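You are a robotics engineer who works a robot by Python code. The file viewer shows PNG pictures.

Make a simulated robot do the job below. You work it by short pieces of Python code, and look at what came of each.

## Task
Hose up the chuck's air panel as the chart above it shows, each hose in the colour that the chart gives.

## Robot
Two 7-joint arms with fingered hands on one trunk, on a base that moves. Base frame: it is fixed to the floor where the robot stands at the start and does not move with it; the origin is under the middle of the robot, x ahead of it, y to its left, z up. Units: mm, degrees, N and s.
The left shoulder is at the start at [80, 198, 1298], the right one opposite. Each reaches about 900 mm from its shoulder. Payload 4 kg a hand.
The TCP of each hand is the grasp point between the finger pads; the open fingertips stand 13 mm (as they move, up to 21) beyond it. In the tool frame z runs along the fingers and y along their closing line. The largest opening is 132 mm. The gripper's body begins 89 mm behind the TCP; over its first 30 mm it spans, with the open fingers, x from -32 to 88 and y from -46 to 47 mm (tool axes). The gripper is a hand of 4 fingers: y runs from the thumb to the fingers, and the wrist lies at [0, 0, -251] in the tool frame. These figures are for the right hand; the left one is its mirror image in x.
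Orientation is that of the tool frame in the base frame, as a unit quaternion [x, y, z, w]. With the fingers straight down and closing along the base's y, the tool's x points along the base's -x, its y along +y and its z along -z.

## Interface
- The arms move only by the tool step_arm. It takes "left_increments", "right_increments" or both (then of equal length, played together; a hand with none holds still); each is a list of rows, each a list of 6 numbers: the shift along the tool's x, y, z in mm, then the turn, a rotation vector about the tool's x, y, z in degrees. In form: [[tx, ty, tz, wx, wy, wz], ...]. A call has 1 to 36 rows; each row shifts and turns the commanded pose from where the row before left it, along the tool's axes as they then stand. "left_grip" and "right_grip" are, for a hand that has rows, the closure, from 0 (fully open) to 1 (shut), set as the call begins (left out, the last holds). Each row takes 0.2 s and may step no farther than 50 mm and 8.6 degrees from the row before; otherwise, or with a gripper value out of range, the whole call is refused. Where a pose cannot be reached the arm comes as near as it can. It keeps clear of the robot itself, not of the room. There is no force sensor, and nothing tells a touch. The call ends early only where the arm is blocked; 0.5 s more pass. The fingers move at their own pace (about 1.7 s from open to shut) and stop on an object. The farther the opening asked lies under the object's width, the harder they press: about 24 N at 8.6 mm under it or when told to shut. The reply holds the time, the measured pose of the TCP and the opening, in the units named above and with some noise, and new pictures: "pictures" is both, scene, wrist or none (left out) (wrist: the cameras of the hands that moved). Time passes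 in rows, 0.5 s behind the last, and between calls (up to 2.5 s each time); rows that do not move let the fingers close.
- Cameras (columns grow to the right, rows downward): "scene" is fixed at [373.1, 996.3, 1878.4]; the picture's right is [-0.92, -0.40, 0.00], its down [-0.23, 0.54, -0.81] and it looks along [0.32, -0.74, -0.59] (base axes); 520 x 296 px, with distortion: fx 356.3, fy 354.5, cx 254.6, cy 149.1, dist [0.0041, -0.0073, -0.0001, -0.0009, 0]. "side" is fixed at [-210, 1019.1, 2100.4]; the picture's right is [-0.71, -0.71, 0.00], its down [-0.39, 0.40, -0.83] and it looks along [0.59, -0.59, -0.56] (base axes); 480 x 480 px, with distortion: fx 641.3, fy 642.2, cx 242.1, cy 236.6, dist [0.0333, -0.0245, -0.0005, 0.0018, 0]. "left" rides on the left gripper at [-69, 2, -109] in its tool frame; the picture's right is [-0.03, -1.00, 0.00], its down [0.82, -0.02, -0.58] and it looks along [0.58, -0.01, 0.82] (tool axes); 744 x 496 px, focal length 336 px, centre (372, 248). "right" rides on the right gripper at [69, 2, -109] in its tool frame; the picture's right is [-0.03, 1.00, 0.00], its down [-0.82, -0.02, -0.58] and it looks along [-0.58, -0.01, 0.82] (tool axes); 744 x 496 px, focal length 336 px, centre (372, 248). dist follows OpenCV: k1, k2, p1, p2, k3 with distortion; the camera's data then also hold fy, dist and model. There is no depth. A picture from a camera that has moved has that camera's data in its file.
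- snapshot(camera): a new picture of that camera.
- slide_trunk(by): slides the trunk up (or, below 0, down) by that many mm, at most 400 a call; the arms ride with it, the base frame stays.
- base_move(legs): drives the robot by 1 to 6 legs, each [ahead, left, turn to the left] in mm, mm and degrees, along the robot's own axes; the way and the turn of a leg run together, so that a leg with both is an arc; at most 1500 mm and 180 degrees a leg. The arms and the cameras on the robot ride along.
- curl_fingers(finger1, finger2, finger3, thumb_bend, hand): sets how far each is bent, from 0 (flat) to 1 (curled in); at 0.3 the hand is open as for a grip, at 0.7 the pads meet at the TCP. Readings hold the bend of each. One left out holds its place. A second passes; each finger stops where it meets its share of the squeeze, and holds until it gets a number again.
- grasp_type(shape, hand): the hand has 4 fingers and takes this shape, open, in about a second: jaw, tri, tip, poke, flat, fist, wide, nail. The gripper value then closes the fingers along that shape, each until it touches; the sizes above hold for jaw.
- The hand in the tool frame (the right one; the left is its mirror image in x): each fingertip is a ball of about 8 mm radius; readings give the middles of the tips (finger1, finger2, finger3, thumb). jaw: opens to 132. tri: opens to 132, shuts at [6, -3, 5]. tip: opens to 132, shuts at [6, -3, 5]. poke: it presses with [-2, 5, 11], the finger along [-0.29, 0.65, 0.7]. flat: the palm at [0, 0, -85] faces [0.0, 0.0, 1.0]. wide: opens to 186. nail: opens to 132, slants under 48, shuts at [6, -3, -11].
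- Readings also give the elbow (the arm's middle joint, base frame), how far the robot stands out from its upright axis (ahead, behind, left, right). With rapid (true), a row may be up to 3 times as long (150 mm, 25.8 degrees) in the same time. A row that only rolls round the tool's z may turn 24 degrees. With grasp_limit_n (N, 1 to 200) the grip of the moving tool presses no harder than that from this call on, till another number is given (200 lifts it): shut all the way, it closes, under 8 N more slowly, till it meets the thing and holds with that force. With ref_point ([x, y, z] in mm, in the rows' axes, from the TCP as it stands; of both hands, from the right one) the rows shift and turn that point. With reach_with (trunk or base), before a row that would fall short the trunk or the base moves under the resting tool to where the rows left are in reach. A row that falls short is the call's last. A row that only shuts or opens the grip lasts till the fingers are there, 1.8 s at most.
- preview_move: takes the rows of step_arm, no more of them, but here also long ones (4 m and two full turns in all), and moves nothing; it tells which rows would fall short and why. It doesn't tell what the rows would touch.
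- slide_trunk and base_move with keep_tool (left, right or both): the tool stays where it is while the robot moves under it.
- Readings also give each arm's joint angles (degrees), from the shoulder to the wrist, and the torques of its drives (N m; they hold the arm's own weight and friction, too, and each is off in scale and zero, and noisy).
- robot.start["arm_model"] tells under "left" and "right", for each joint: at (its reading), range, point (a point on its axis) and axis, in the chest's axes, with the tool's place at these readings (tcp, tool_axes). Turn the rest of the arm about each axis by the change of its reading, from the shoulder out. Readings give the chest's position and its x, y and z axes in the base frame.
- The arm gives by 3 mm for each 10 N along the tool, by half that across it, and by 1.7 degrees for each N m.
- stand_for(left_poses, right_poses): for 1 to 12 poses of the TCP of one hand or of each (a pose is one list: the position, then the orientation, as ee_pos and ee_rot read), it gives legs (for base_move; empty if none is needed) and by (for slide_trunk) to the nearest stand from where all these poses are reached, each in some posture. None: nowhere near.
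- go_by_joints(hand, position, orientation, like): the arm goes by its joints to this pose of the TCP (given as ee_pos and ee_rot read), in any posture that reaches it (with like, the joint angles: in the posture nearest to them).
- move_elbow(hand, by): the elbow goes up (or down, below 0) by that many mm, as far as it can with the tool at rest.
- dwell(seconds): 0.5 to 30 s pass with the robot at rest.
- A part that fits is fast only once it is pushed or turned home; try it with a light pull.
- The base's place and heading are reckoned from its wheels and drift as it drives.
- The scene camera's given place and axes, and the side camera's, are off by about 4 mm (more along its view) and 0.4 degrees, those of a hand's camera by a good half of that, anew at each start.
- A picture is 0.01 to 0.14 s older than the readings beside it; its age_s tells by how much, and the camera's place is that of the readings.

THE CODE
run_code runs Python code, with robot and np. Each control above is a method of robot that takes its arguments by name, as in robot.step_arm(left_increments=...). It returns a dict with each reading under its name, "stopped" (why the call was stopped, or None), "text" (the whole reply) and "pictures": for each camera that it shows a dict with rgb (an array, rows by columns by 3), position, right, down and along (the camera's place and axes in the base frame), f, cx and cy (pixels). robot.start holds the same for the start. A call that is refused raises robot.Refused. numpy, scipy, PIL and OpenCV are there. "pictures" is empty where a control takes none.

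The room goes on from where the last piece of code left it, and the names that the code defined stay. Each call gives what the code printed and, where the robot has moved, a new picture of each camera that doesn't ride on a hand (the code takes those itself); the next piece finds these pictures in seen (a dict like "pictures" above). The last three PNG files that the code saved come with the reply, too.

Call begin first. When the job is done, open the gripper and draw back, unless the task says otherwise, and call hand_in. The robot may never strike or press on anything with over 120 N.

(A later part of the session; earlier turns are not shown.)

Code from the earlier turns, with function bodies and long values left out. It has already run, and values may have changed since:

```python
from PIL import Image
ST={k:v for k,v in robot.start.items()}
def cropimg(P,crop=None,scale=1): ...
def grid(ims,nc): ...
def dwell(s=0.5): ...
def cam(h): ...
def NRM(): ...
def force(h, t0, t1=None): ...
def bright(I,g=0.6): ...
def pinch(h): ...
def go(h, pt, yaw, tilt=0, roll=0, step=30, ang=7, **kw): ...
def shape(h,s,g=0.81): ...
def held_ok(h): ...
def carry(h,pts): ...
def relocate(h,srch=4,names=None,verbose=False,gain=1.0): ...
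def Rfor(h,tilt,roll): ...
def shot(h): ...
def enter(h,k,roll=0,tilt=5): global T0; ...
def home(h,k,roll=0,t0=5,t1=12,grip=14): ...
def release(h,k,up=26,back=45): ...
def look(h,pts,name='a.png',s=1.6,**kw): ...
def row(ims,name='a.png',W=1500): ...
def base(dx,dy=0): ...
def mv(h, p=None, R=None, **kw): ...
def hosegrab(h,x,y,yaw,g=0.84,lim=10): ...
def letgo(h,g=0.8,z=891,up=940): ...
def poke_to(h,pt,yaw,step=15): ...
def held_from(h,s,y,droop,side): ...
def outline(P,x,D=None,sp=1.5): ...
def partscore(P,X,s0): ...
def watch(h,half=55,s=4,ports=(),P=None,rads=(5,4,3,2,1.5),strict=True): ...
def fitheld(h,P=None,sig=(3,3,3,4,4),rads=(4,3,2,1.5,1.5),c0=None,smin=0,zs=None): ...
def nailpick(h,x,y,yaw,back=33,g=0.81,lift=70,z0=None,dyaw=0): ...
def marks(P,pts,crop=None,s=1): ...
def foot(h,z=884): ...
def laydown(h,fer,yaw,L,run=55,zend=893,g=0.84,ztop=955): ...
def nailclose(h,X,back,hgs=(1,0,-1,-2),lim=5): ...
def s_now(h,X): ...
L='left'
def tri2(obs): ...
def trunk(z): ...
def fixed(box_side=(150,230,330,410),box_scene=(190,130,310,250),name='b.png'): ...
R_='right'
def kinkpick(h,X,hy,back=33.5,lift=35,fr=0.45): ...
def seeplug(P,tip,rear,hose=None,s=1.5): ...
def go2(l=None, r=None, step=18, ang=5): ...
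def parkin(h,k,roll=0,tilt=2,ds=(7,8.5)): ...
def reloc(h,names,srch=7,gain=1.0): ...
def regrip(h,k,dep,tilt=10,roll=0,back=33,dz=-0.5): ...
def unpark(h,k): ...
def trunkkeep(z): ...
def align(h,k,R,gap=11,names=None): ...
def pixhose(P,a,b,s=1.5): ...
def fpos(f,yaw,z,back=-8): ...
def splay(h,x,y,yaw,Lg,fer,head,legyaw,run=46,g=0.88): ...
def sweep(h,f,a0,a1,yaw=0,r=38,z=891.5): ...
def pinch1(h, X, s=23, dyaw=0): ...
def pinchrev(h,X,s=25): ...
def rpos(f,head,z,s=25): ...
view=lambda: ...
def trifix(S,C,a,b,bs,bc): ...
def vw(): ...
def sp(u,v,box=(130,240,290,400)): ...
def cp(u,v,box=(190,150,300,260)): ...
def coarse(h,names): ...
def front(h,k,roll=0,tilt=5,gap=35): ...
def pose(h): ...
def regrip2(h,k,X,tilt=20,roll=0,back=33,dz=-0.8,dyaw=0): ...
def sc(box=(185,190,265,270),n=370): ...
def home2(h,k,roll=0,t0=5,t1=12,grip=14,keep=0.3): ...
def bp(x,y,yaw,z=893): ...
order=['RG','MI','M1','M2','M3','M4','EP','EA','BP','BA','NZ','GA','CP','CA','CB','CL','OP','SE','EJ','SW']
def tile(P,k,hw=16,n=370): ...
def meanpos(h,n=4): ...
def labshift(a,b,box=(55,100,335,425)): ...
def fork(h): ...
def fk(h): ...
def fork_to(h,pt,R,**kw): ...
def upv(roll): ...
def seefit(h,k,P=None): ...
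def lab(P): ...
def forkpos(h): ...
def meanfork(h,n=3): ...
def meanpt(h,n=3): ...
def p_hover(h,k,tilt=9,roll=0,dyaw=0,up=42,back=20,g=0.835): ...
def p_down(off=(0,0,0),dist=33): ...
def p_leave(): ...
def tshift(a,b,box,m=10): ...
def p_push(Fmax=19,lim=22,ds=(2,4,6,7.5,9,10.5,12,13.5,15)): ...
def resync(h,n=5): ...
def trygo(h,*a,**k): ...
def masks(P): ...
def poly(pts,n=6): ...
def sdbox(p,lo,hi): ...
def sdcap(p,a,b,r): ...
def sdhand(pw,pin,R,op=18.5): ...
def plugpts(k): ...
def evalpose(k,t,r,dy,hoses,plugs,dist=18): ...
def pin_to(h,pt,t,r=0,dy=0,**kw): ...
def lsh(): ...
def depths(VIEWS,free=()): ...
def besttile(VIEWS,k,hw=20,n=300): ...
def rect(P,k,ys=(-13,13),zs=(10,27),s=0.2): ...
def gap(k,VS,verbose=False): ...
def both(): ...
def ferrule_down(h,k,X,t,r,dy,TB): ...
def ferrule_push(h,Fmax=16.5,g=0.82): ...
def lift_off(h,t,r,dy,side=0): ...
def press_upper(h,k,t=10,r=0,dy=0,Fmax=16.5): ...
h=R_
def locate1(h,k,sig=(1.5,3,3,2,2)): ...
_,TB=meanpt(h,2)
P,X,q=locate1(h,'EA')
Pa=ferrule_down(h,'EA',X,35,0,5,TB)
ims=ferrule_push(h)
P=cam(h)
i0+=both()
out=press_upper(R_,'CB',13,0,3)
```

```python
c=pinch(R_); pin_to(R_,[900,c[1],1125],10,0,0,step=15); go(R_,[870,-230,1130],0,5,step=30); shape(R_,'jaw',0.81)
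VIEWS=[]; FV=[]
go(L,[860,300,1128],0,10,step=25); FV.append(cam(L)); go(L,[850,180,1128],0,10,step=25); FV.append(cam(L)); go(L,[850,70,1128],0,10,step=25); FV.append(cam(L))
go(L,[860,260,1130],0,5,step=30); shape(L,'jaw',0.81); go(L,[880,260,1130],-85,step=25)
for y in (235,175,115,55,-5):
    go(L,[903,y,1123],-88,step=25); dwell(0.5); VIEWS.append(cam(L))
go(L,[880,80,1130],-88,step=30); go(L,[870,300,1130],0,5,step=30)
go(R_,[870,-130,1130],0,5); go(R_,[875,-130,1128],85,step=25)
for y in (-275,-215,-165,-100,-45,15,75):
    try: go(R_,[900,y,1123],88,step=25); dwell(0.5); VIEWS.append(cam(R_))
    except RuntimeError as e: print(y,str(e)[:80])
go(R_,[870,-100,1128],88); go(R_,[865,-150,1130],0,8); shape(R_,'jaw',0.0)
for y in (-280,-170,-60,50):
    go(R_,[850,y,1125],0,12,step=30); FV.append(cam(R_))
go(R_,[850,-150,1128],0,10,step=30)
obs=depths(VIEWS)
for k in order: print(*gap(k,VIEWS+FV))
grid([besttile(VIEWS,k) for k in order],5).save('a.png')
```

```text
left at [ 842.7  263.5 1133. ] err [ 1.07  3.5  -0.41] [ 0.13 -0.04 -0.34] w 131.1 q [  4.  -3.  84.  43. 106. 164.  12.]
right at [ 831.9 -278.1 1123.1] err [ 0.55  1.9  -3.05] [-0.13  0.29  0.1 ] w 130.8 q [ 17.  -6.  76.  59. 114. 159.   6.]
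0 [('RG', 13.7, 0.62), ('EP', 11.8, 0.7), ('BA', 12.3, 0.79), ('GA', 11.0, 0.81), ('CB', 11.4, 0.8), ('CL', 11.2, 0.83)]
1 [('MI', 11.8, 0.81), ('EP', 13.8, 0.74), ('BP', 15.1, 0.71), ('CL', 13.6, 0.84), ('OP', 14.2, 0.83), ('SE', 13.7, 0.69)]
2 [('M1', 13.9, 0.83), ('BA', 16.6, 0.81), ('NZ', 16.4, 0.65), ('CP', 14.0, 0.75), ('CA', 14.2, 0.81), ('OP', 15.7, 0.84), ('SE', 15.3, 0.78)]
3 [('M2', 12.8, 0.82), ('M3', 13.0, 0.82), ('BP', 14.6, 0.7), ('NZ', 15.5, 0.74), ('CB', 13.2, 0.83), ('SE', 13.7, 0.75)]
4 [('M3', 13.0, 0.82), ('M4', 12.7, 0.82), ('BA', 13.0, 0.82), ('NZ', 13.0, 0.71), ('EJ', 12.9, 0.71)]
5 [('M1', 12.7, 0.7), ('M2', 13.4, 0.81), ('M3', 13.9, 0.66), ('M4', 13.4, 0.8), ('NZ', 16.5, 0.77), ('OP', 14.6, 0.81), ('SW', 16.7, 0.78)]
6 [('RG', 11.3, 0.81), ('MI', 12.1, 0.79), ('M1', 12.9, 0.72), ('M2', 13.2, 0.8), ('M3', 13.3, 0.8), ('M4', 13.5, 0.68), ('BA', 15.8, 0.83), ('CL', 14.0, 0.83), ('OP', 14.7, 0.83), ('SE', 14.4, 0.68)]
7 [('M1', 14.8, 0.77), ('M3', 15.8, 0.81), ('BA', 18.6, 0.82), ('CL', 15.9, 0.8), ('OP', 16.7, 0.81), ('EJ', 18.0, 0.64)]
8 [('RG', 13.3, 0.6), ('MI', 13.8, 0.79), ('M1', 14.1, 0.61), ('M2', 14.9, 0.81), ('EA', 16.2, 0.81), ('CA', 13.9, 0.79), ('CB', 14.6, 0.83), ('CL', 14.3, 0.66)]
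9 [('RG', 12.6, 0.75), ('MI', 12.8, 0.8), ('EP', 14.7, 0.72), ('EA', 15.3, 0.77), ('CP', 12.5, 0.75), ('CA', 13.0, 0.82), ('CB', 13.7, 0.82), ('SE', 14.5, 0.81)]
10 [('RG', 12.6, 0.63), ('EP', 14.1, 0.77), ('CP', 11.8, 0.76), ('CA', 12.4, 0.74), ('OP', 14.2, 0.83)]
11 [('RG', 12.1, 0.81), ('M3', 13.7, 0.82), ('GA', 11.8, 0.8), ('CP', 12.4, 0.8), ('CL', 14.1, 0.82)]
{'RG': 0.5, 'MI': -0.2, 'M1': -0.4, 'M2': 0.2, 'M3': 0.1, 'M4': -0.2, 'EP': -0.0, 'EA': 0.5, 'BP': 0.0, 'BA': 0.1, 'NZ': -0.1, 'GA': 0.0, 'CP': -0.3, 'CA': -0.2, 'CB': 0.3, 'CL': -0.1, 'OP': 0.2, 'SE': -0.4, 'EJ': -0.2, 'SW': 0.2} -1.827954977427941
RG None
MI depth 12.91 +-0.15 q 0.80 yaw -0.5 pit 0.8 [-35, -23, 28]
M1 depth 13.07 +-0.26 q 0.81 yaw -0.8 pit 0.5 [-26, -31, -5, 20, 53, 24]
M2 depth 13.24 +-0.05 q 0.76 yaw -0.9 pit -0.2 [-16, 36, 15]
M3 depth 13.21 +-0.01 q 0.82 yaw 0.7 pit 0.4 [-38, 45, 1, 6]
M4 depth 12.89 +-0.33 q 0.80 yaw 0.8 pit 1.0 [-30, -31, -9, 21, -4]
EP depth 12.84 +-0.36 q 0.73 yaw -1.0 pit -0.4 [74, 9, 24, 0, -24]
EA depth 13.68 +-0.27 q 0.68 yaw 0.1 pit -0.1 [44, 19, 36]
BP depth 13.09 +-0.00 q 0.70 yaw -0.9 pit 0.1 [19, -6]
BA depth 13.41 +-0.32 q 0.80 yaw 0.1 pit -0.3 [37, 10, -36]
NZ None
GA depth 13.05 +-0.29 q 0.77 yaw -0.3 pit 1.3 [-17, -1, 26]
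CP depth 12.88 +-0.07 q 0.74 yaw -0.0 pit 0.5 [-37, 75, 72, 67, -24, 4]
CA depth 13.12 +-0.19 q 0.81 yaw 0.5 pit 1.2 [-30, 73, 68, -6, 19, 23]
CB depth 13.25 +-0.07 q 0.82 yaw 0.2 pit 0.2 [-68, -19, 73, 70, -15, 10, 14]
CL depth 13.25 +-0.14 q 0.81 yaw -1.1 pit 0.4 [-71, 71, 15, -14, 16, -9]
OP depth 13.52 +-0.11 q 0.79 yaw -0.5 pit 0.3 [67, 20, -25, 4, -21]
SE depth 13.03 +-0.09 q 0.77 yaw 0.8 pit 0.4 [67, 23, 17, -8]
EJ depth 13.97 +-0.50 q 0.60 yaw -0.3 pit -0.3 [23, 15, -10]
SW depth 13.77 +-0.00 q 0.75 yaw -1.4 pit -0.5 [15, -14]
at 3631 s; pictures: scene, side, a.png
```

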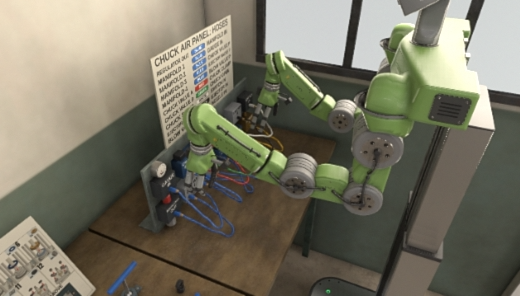

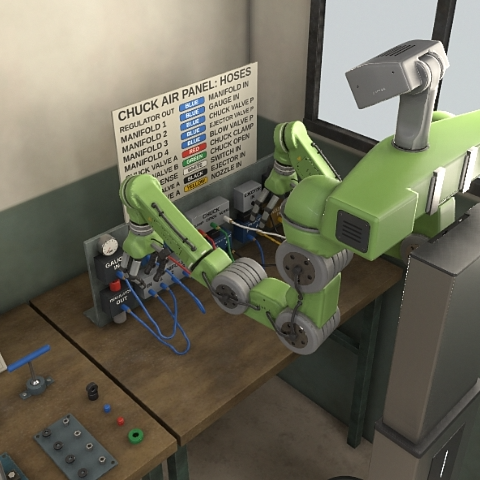

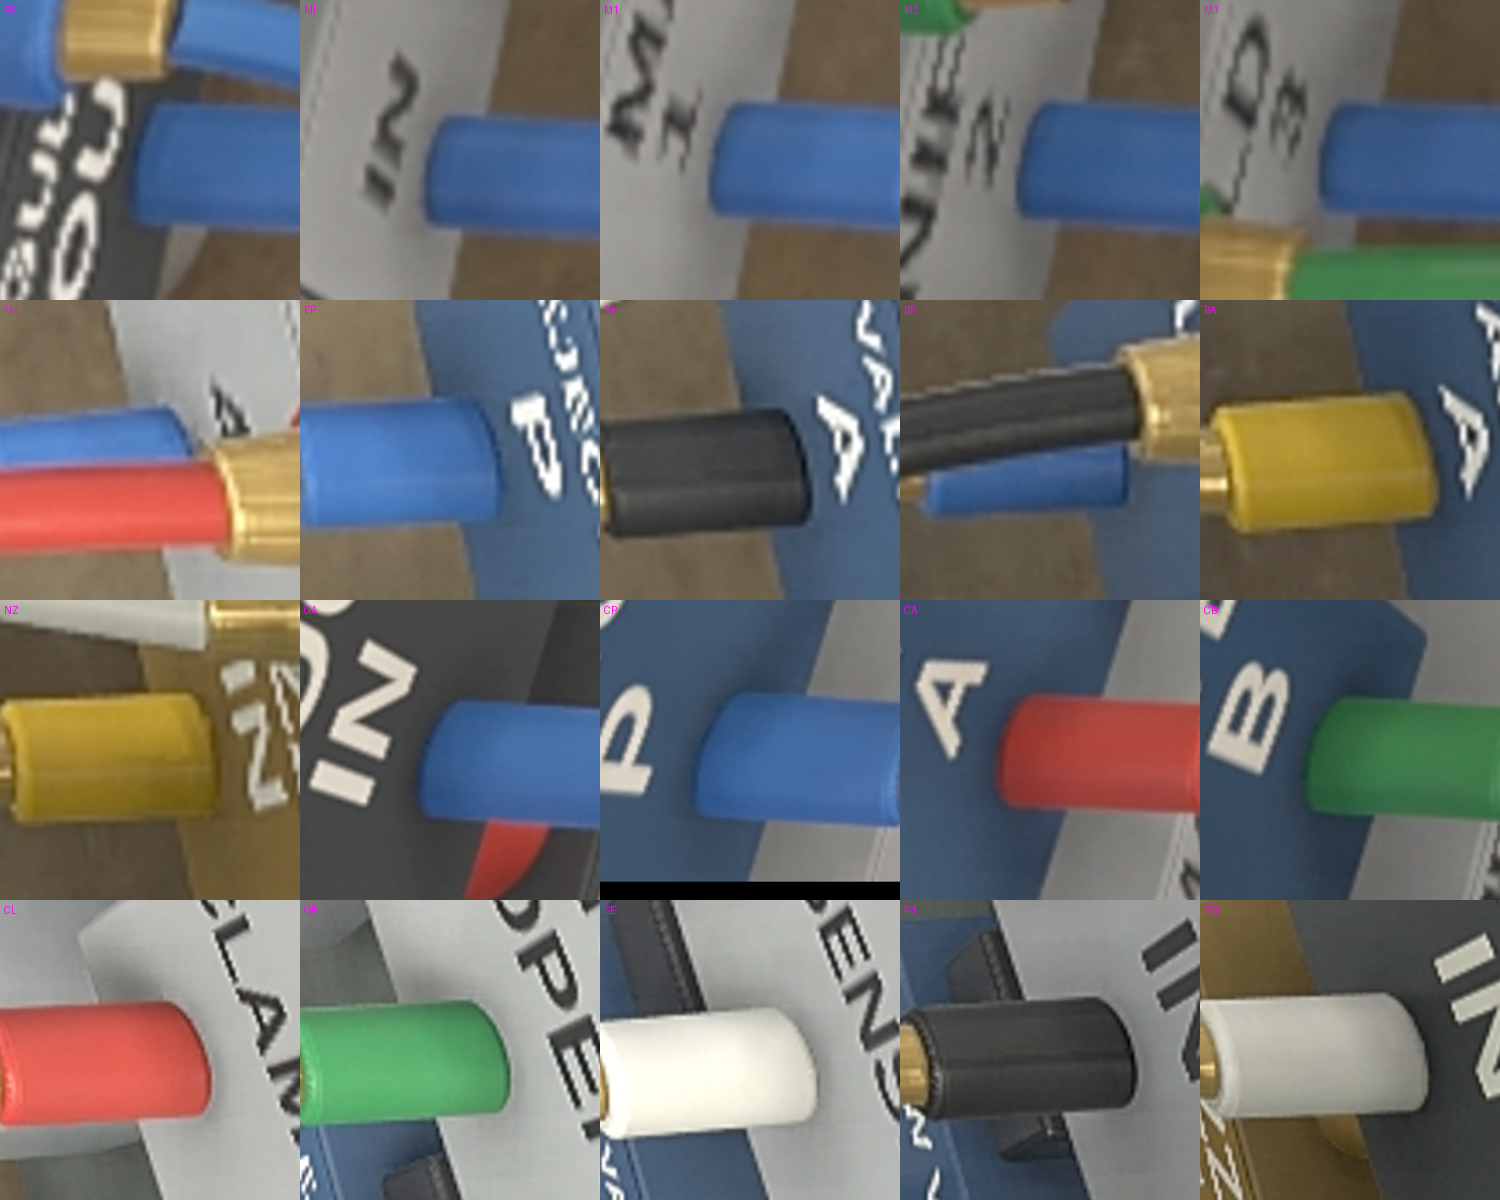

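```python
shape(L,'jaw',0.0); go(L,[850,260,1135],0,10,step=25)
base(-115,0)
try:
    go(L,[735,170,1150],0,22,step=25); Pl=cam(L)
except RuntimeError as e: print(str(e)[:200]); Pl=cam(L)
try:
    go(R_,[735,-110,1150],0,22,step=25); Pr=cam(R_)
except RuntimeError as e: print(str(e)[:200]); Pr=cam(R_)
bright(cropimg(Pl,(120,60,624,496),2.6),0.85).save('a.png'); bright(cropimg(Pr,(120,60,624,496),2.6),0.85).save('b.png')
g=grid([Image.fromarray(P['rgb']) for P in FV[:3]+FV[4:]],3); g.resize((2000,int(g.height*2000/g.width))).save('c.png')
```

```text
base [185.2, 41.7, -0.0] chest [183.8, 41.8, 1403.1]
too near the trunk: wrist 366 from shoulder
too near the trunk: wrist 362 from shoulder
at 3636 s; pictures: scene, side, a.png, b.png, c.png
```

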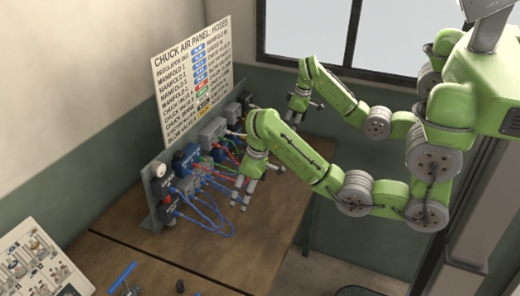

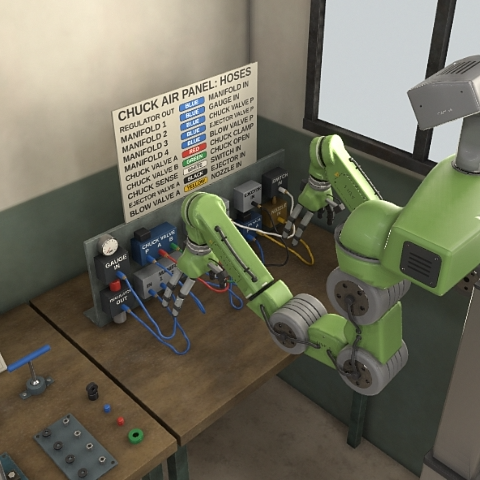

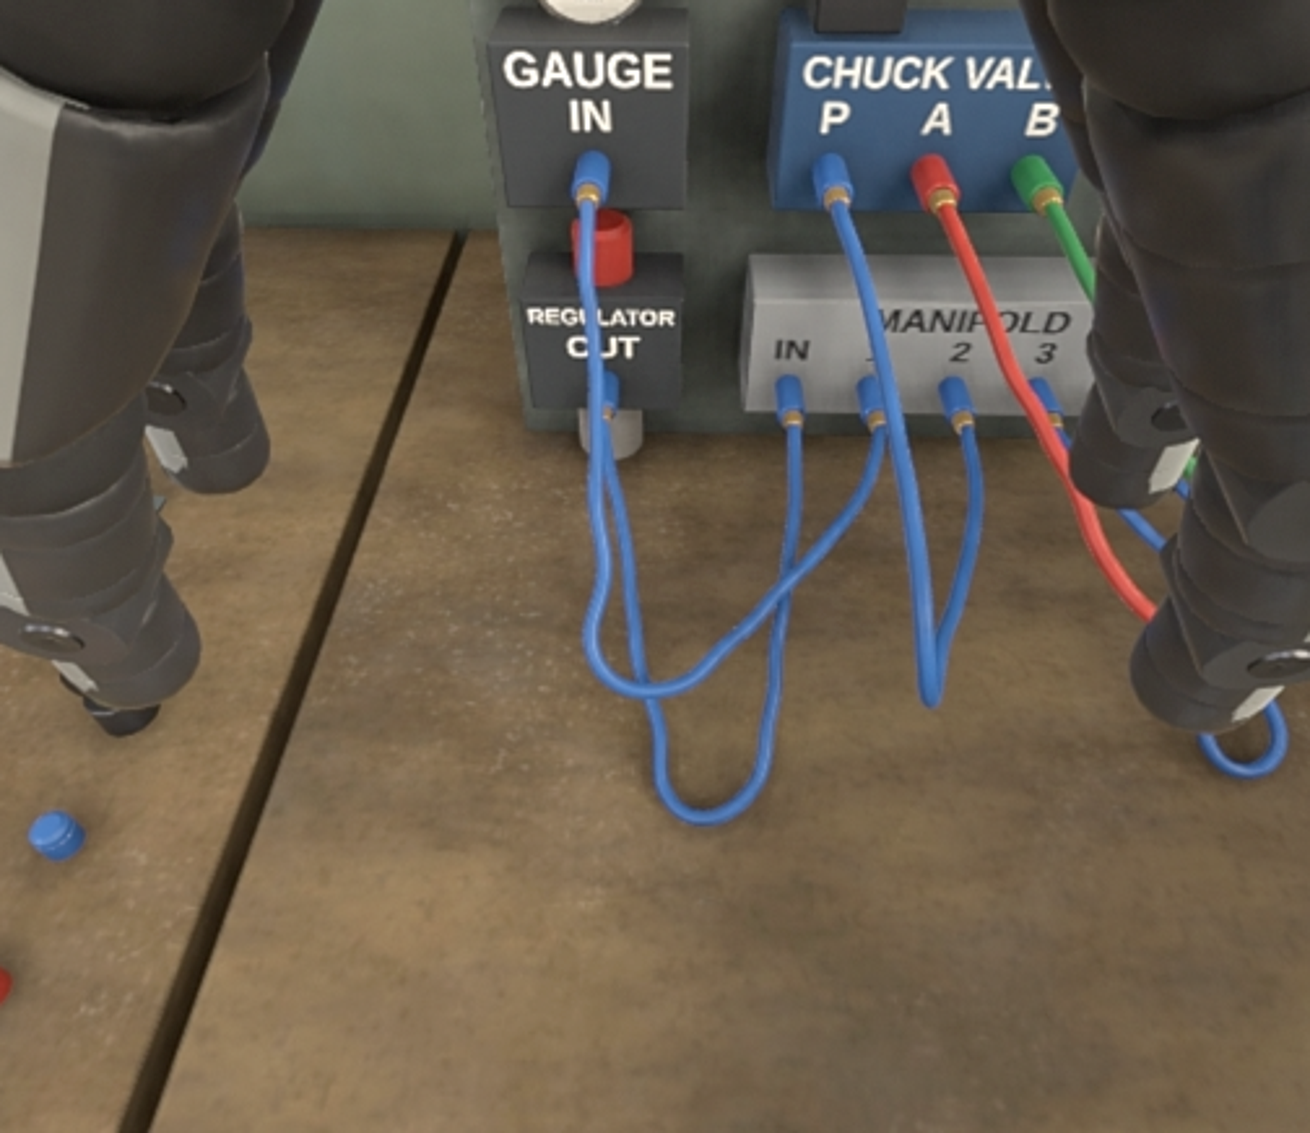

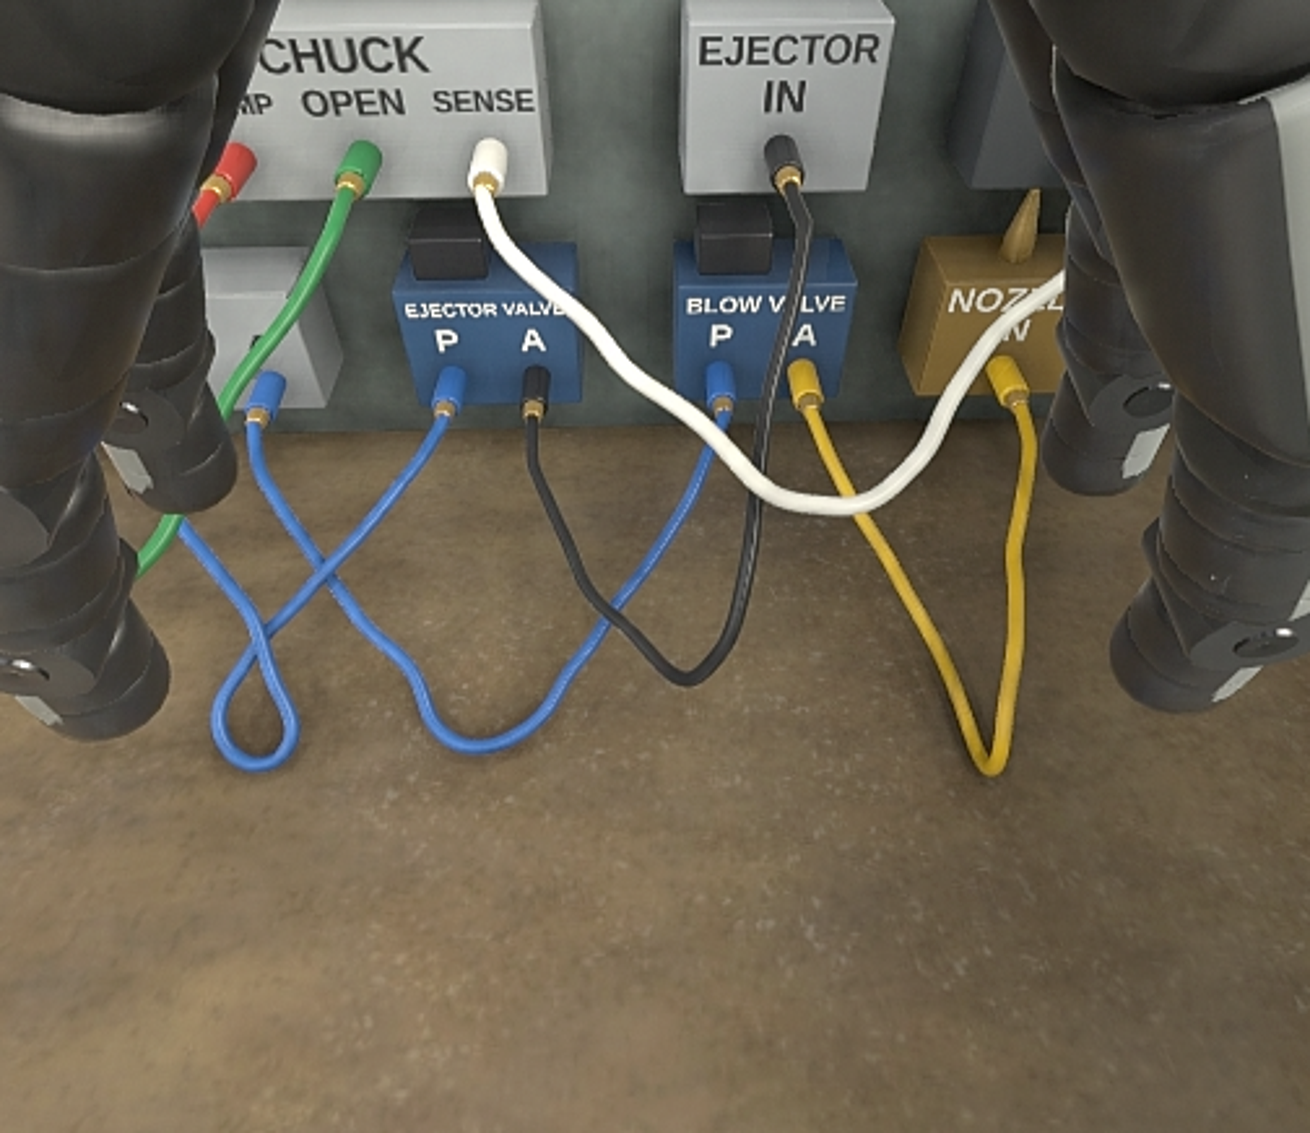

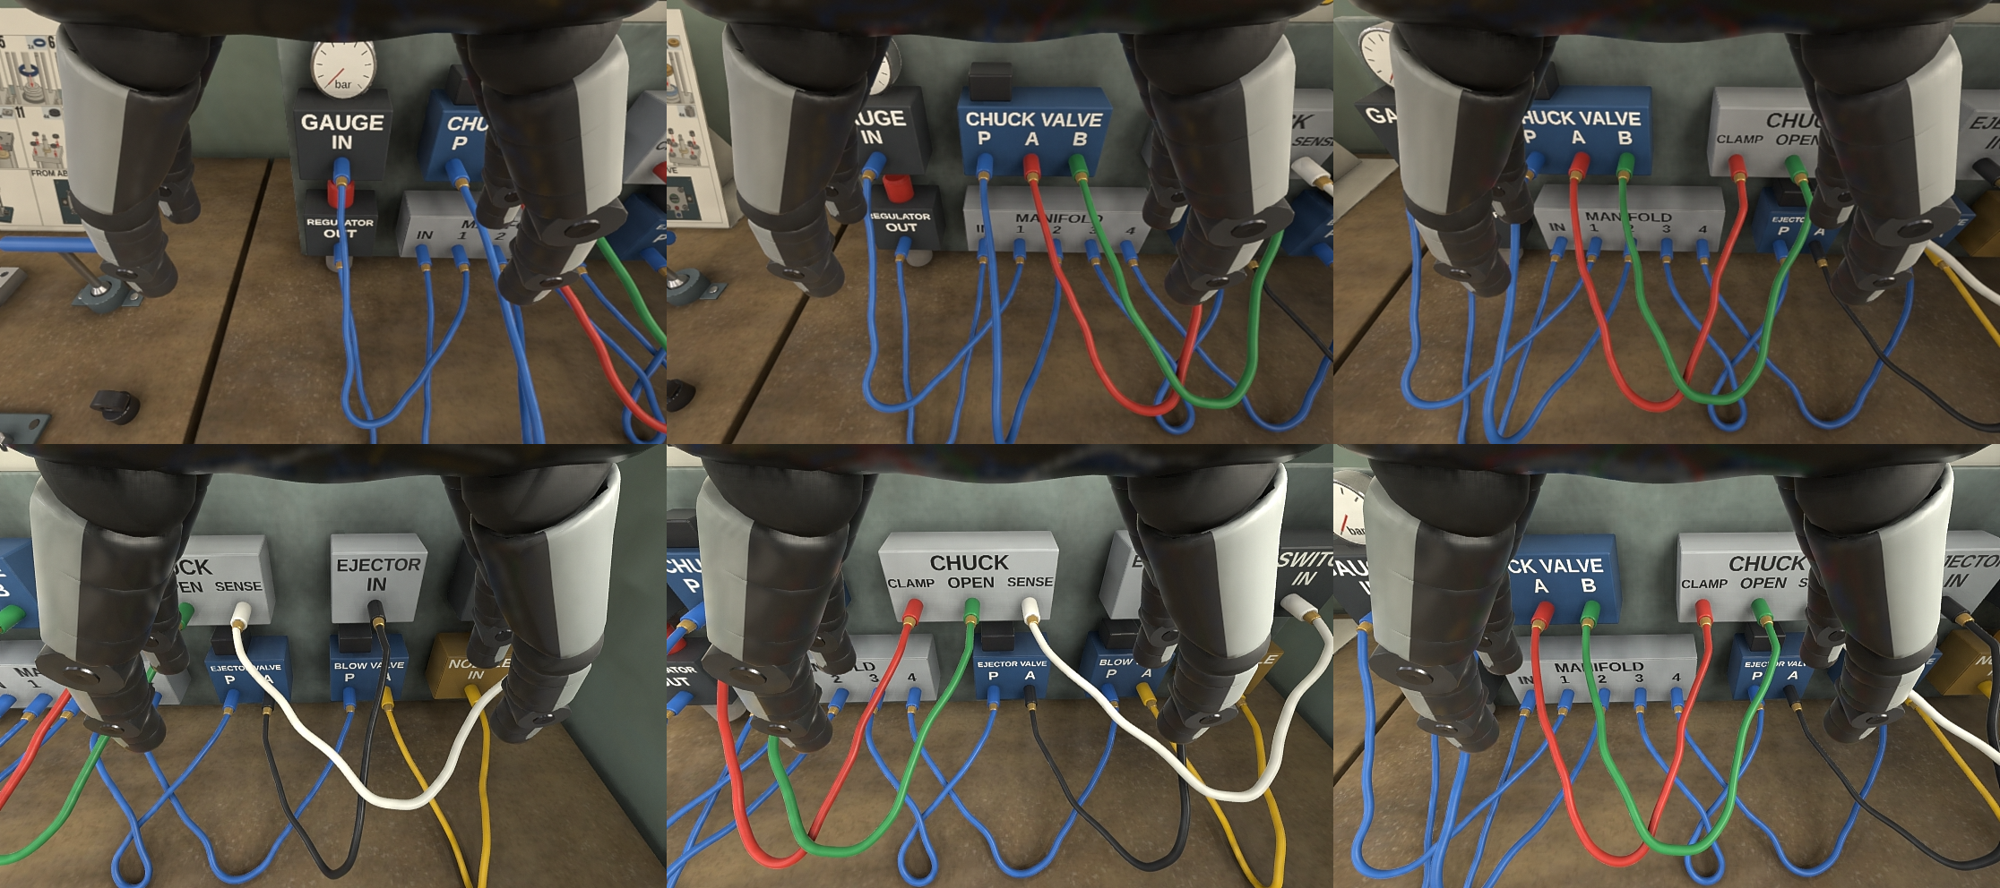

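```python
base(-90,0); dwell(3.0)
S=robot.snapshot(camera='side')['pictures']['side']
a=Image.fromarray(S['rgb']); q=a.transform((1000,760),Image.QUAD,(106,106,120,228,262,162,261,58),Image.BICUBIC); q.save('a.png')
a.crop((70,150,330,370)).resize((1300,1100),Image.BICUBIC).save('b.png')
print(pose(L)[0],pose(R_)[0],ST['left_width'],ST['right_width'])
```

```text
base [93.2, 41.5, 0.2] chest [90.4, 42.4, 1403.9]
[ 619.9  262.1 1136.9] [ 622.7 -151.4 1128.9] 131.3 130.8
at 3641 s; pictures: scene, side, a.png, b.png
```

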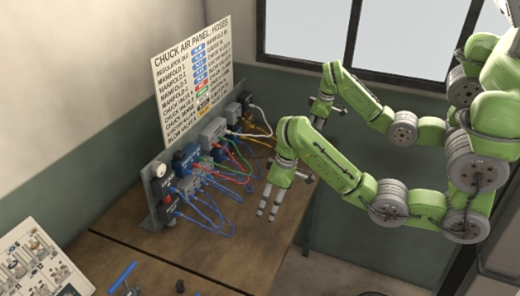

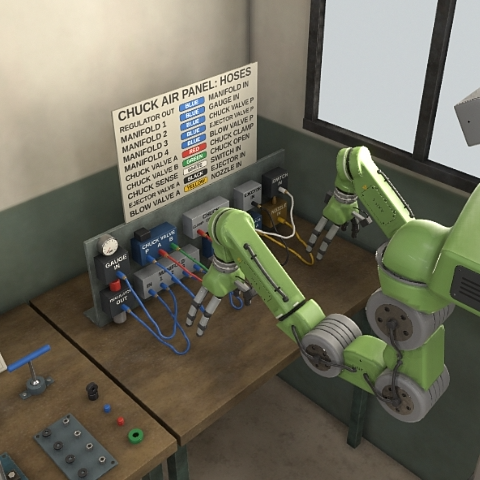

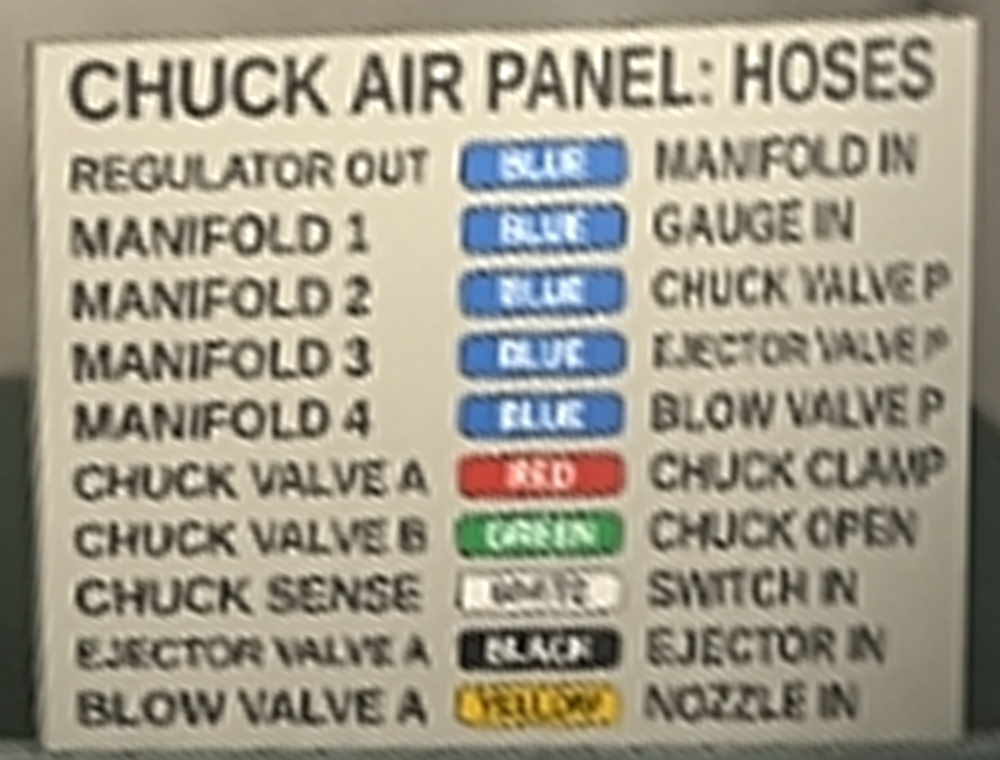

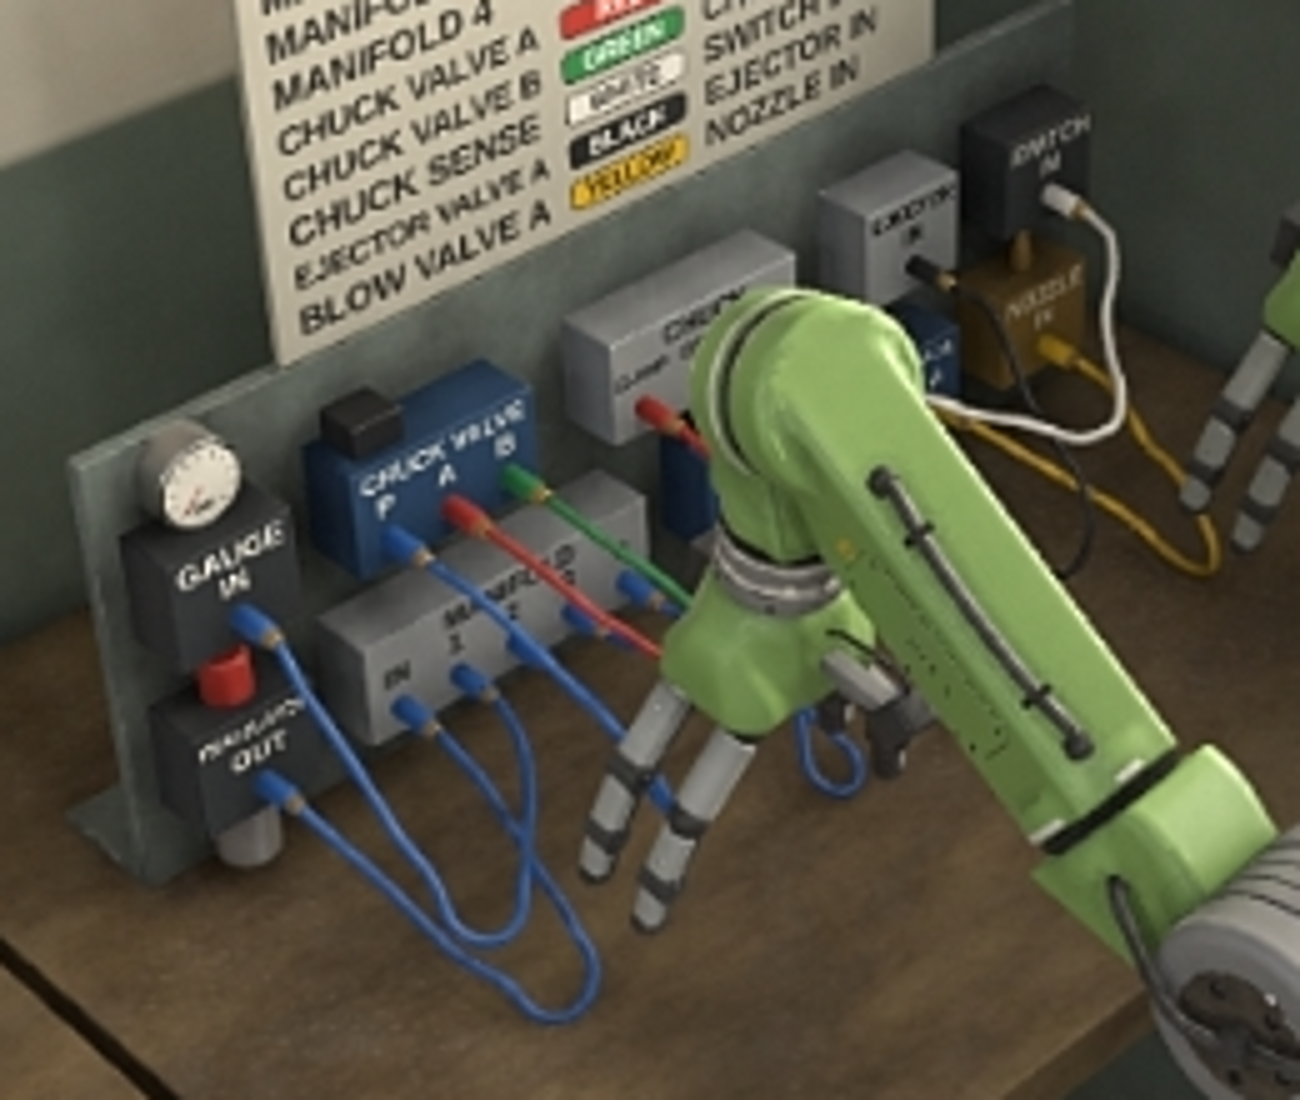

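Request:
hand_in()

```text
Handed in.
```

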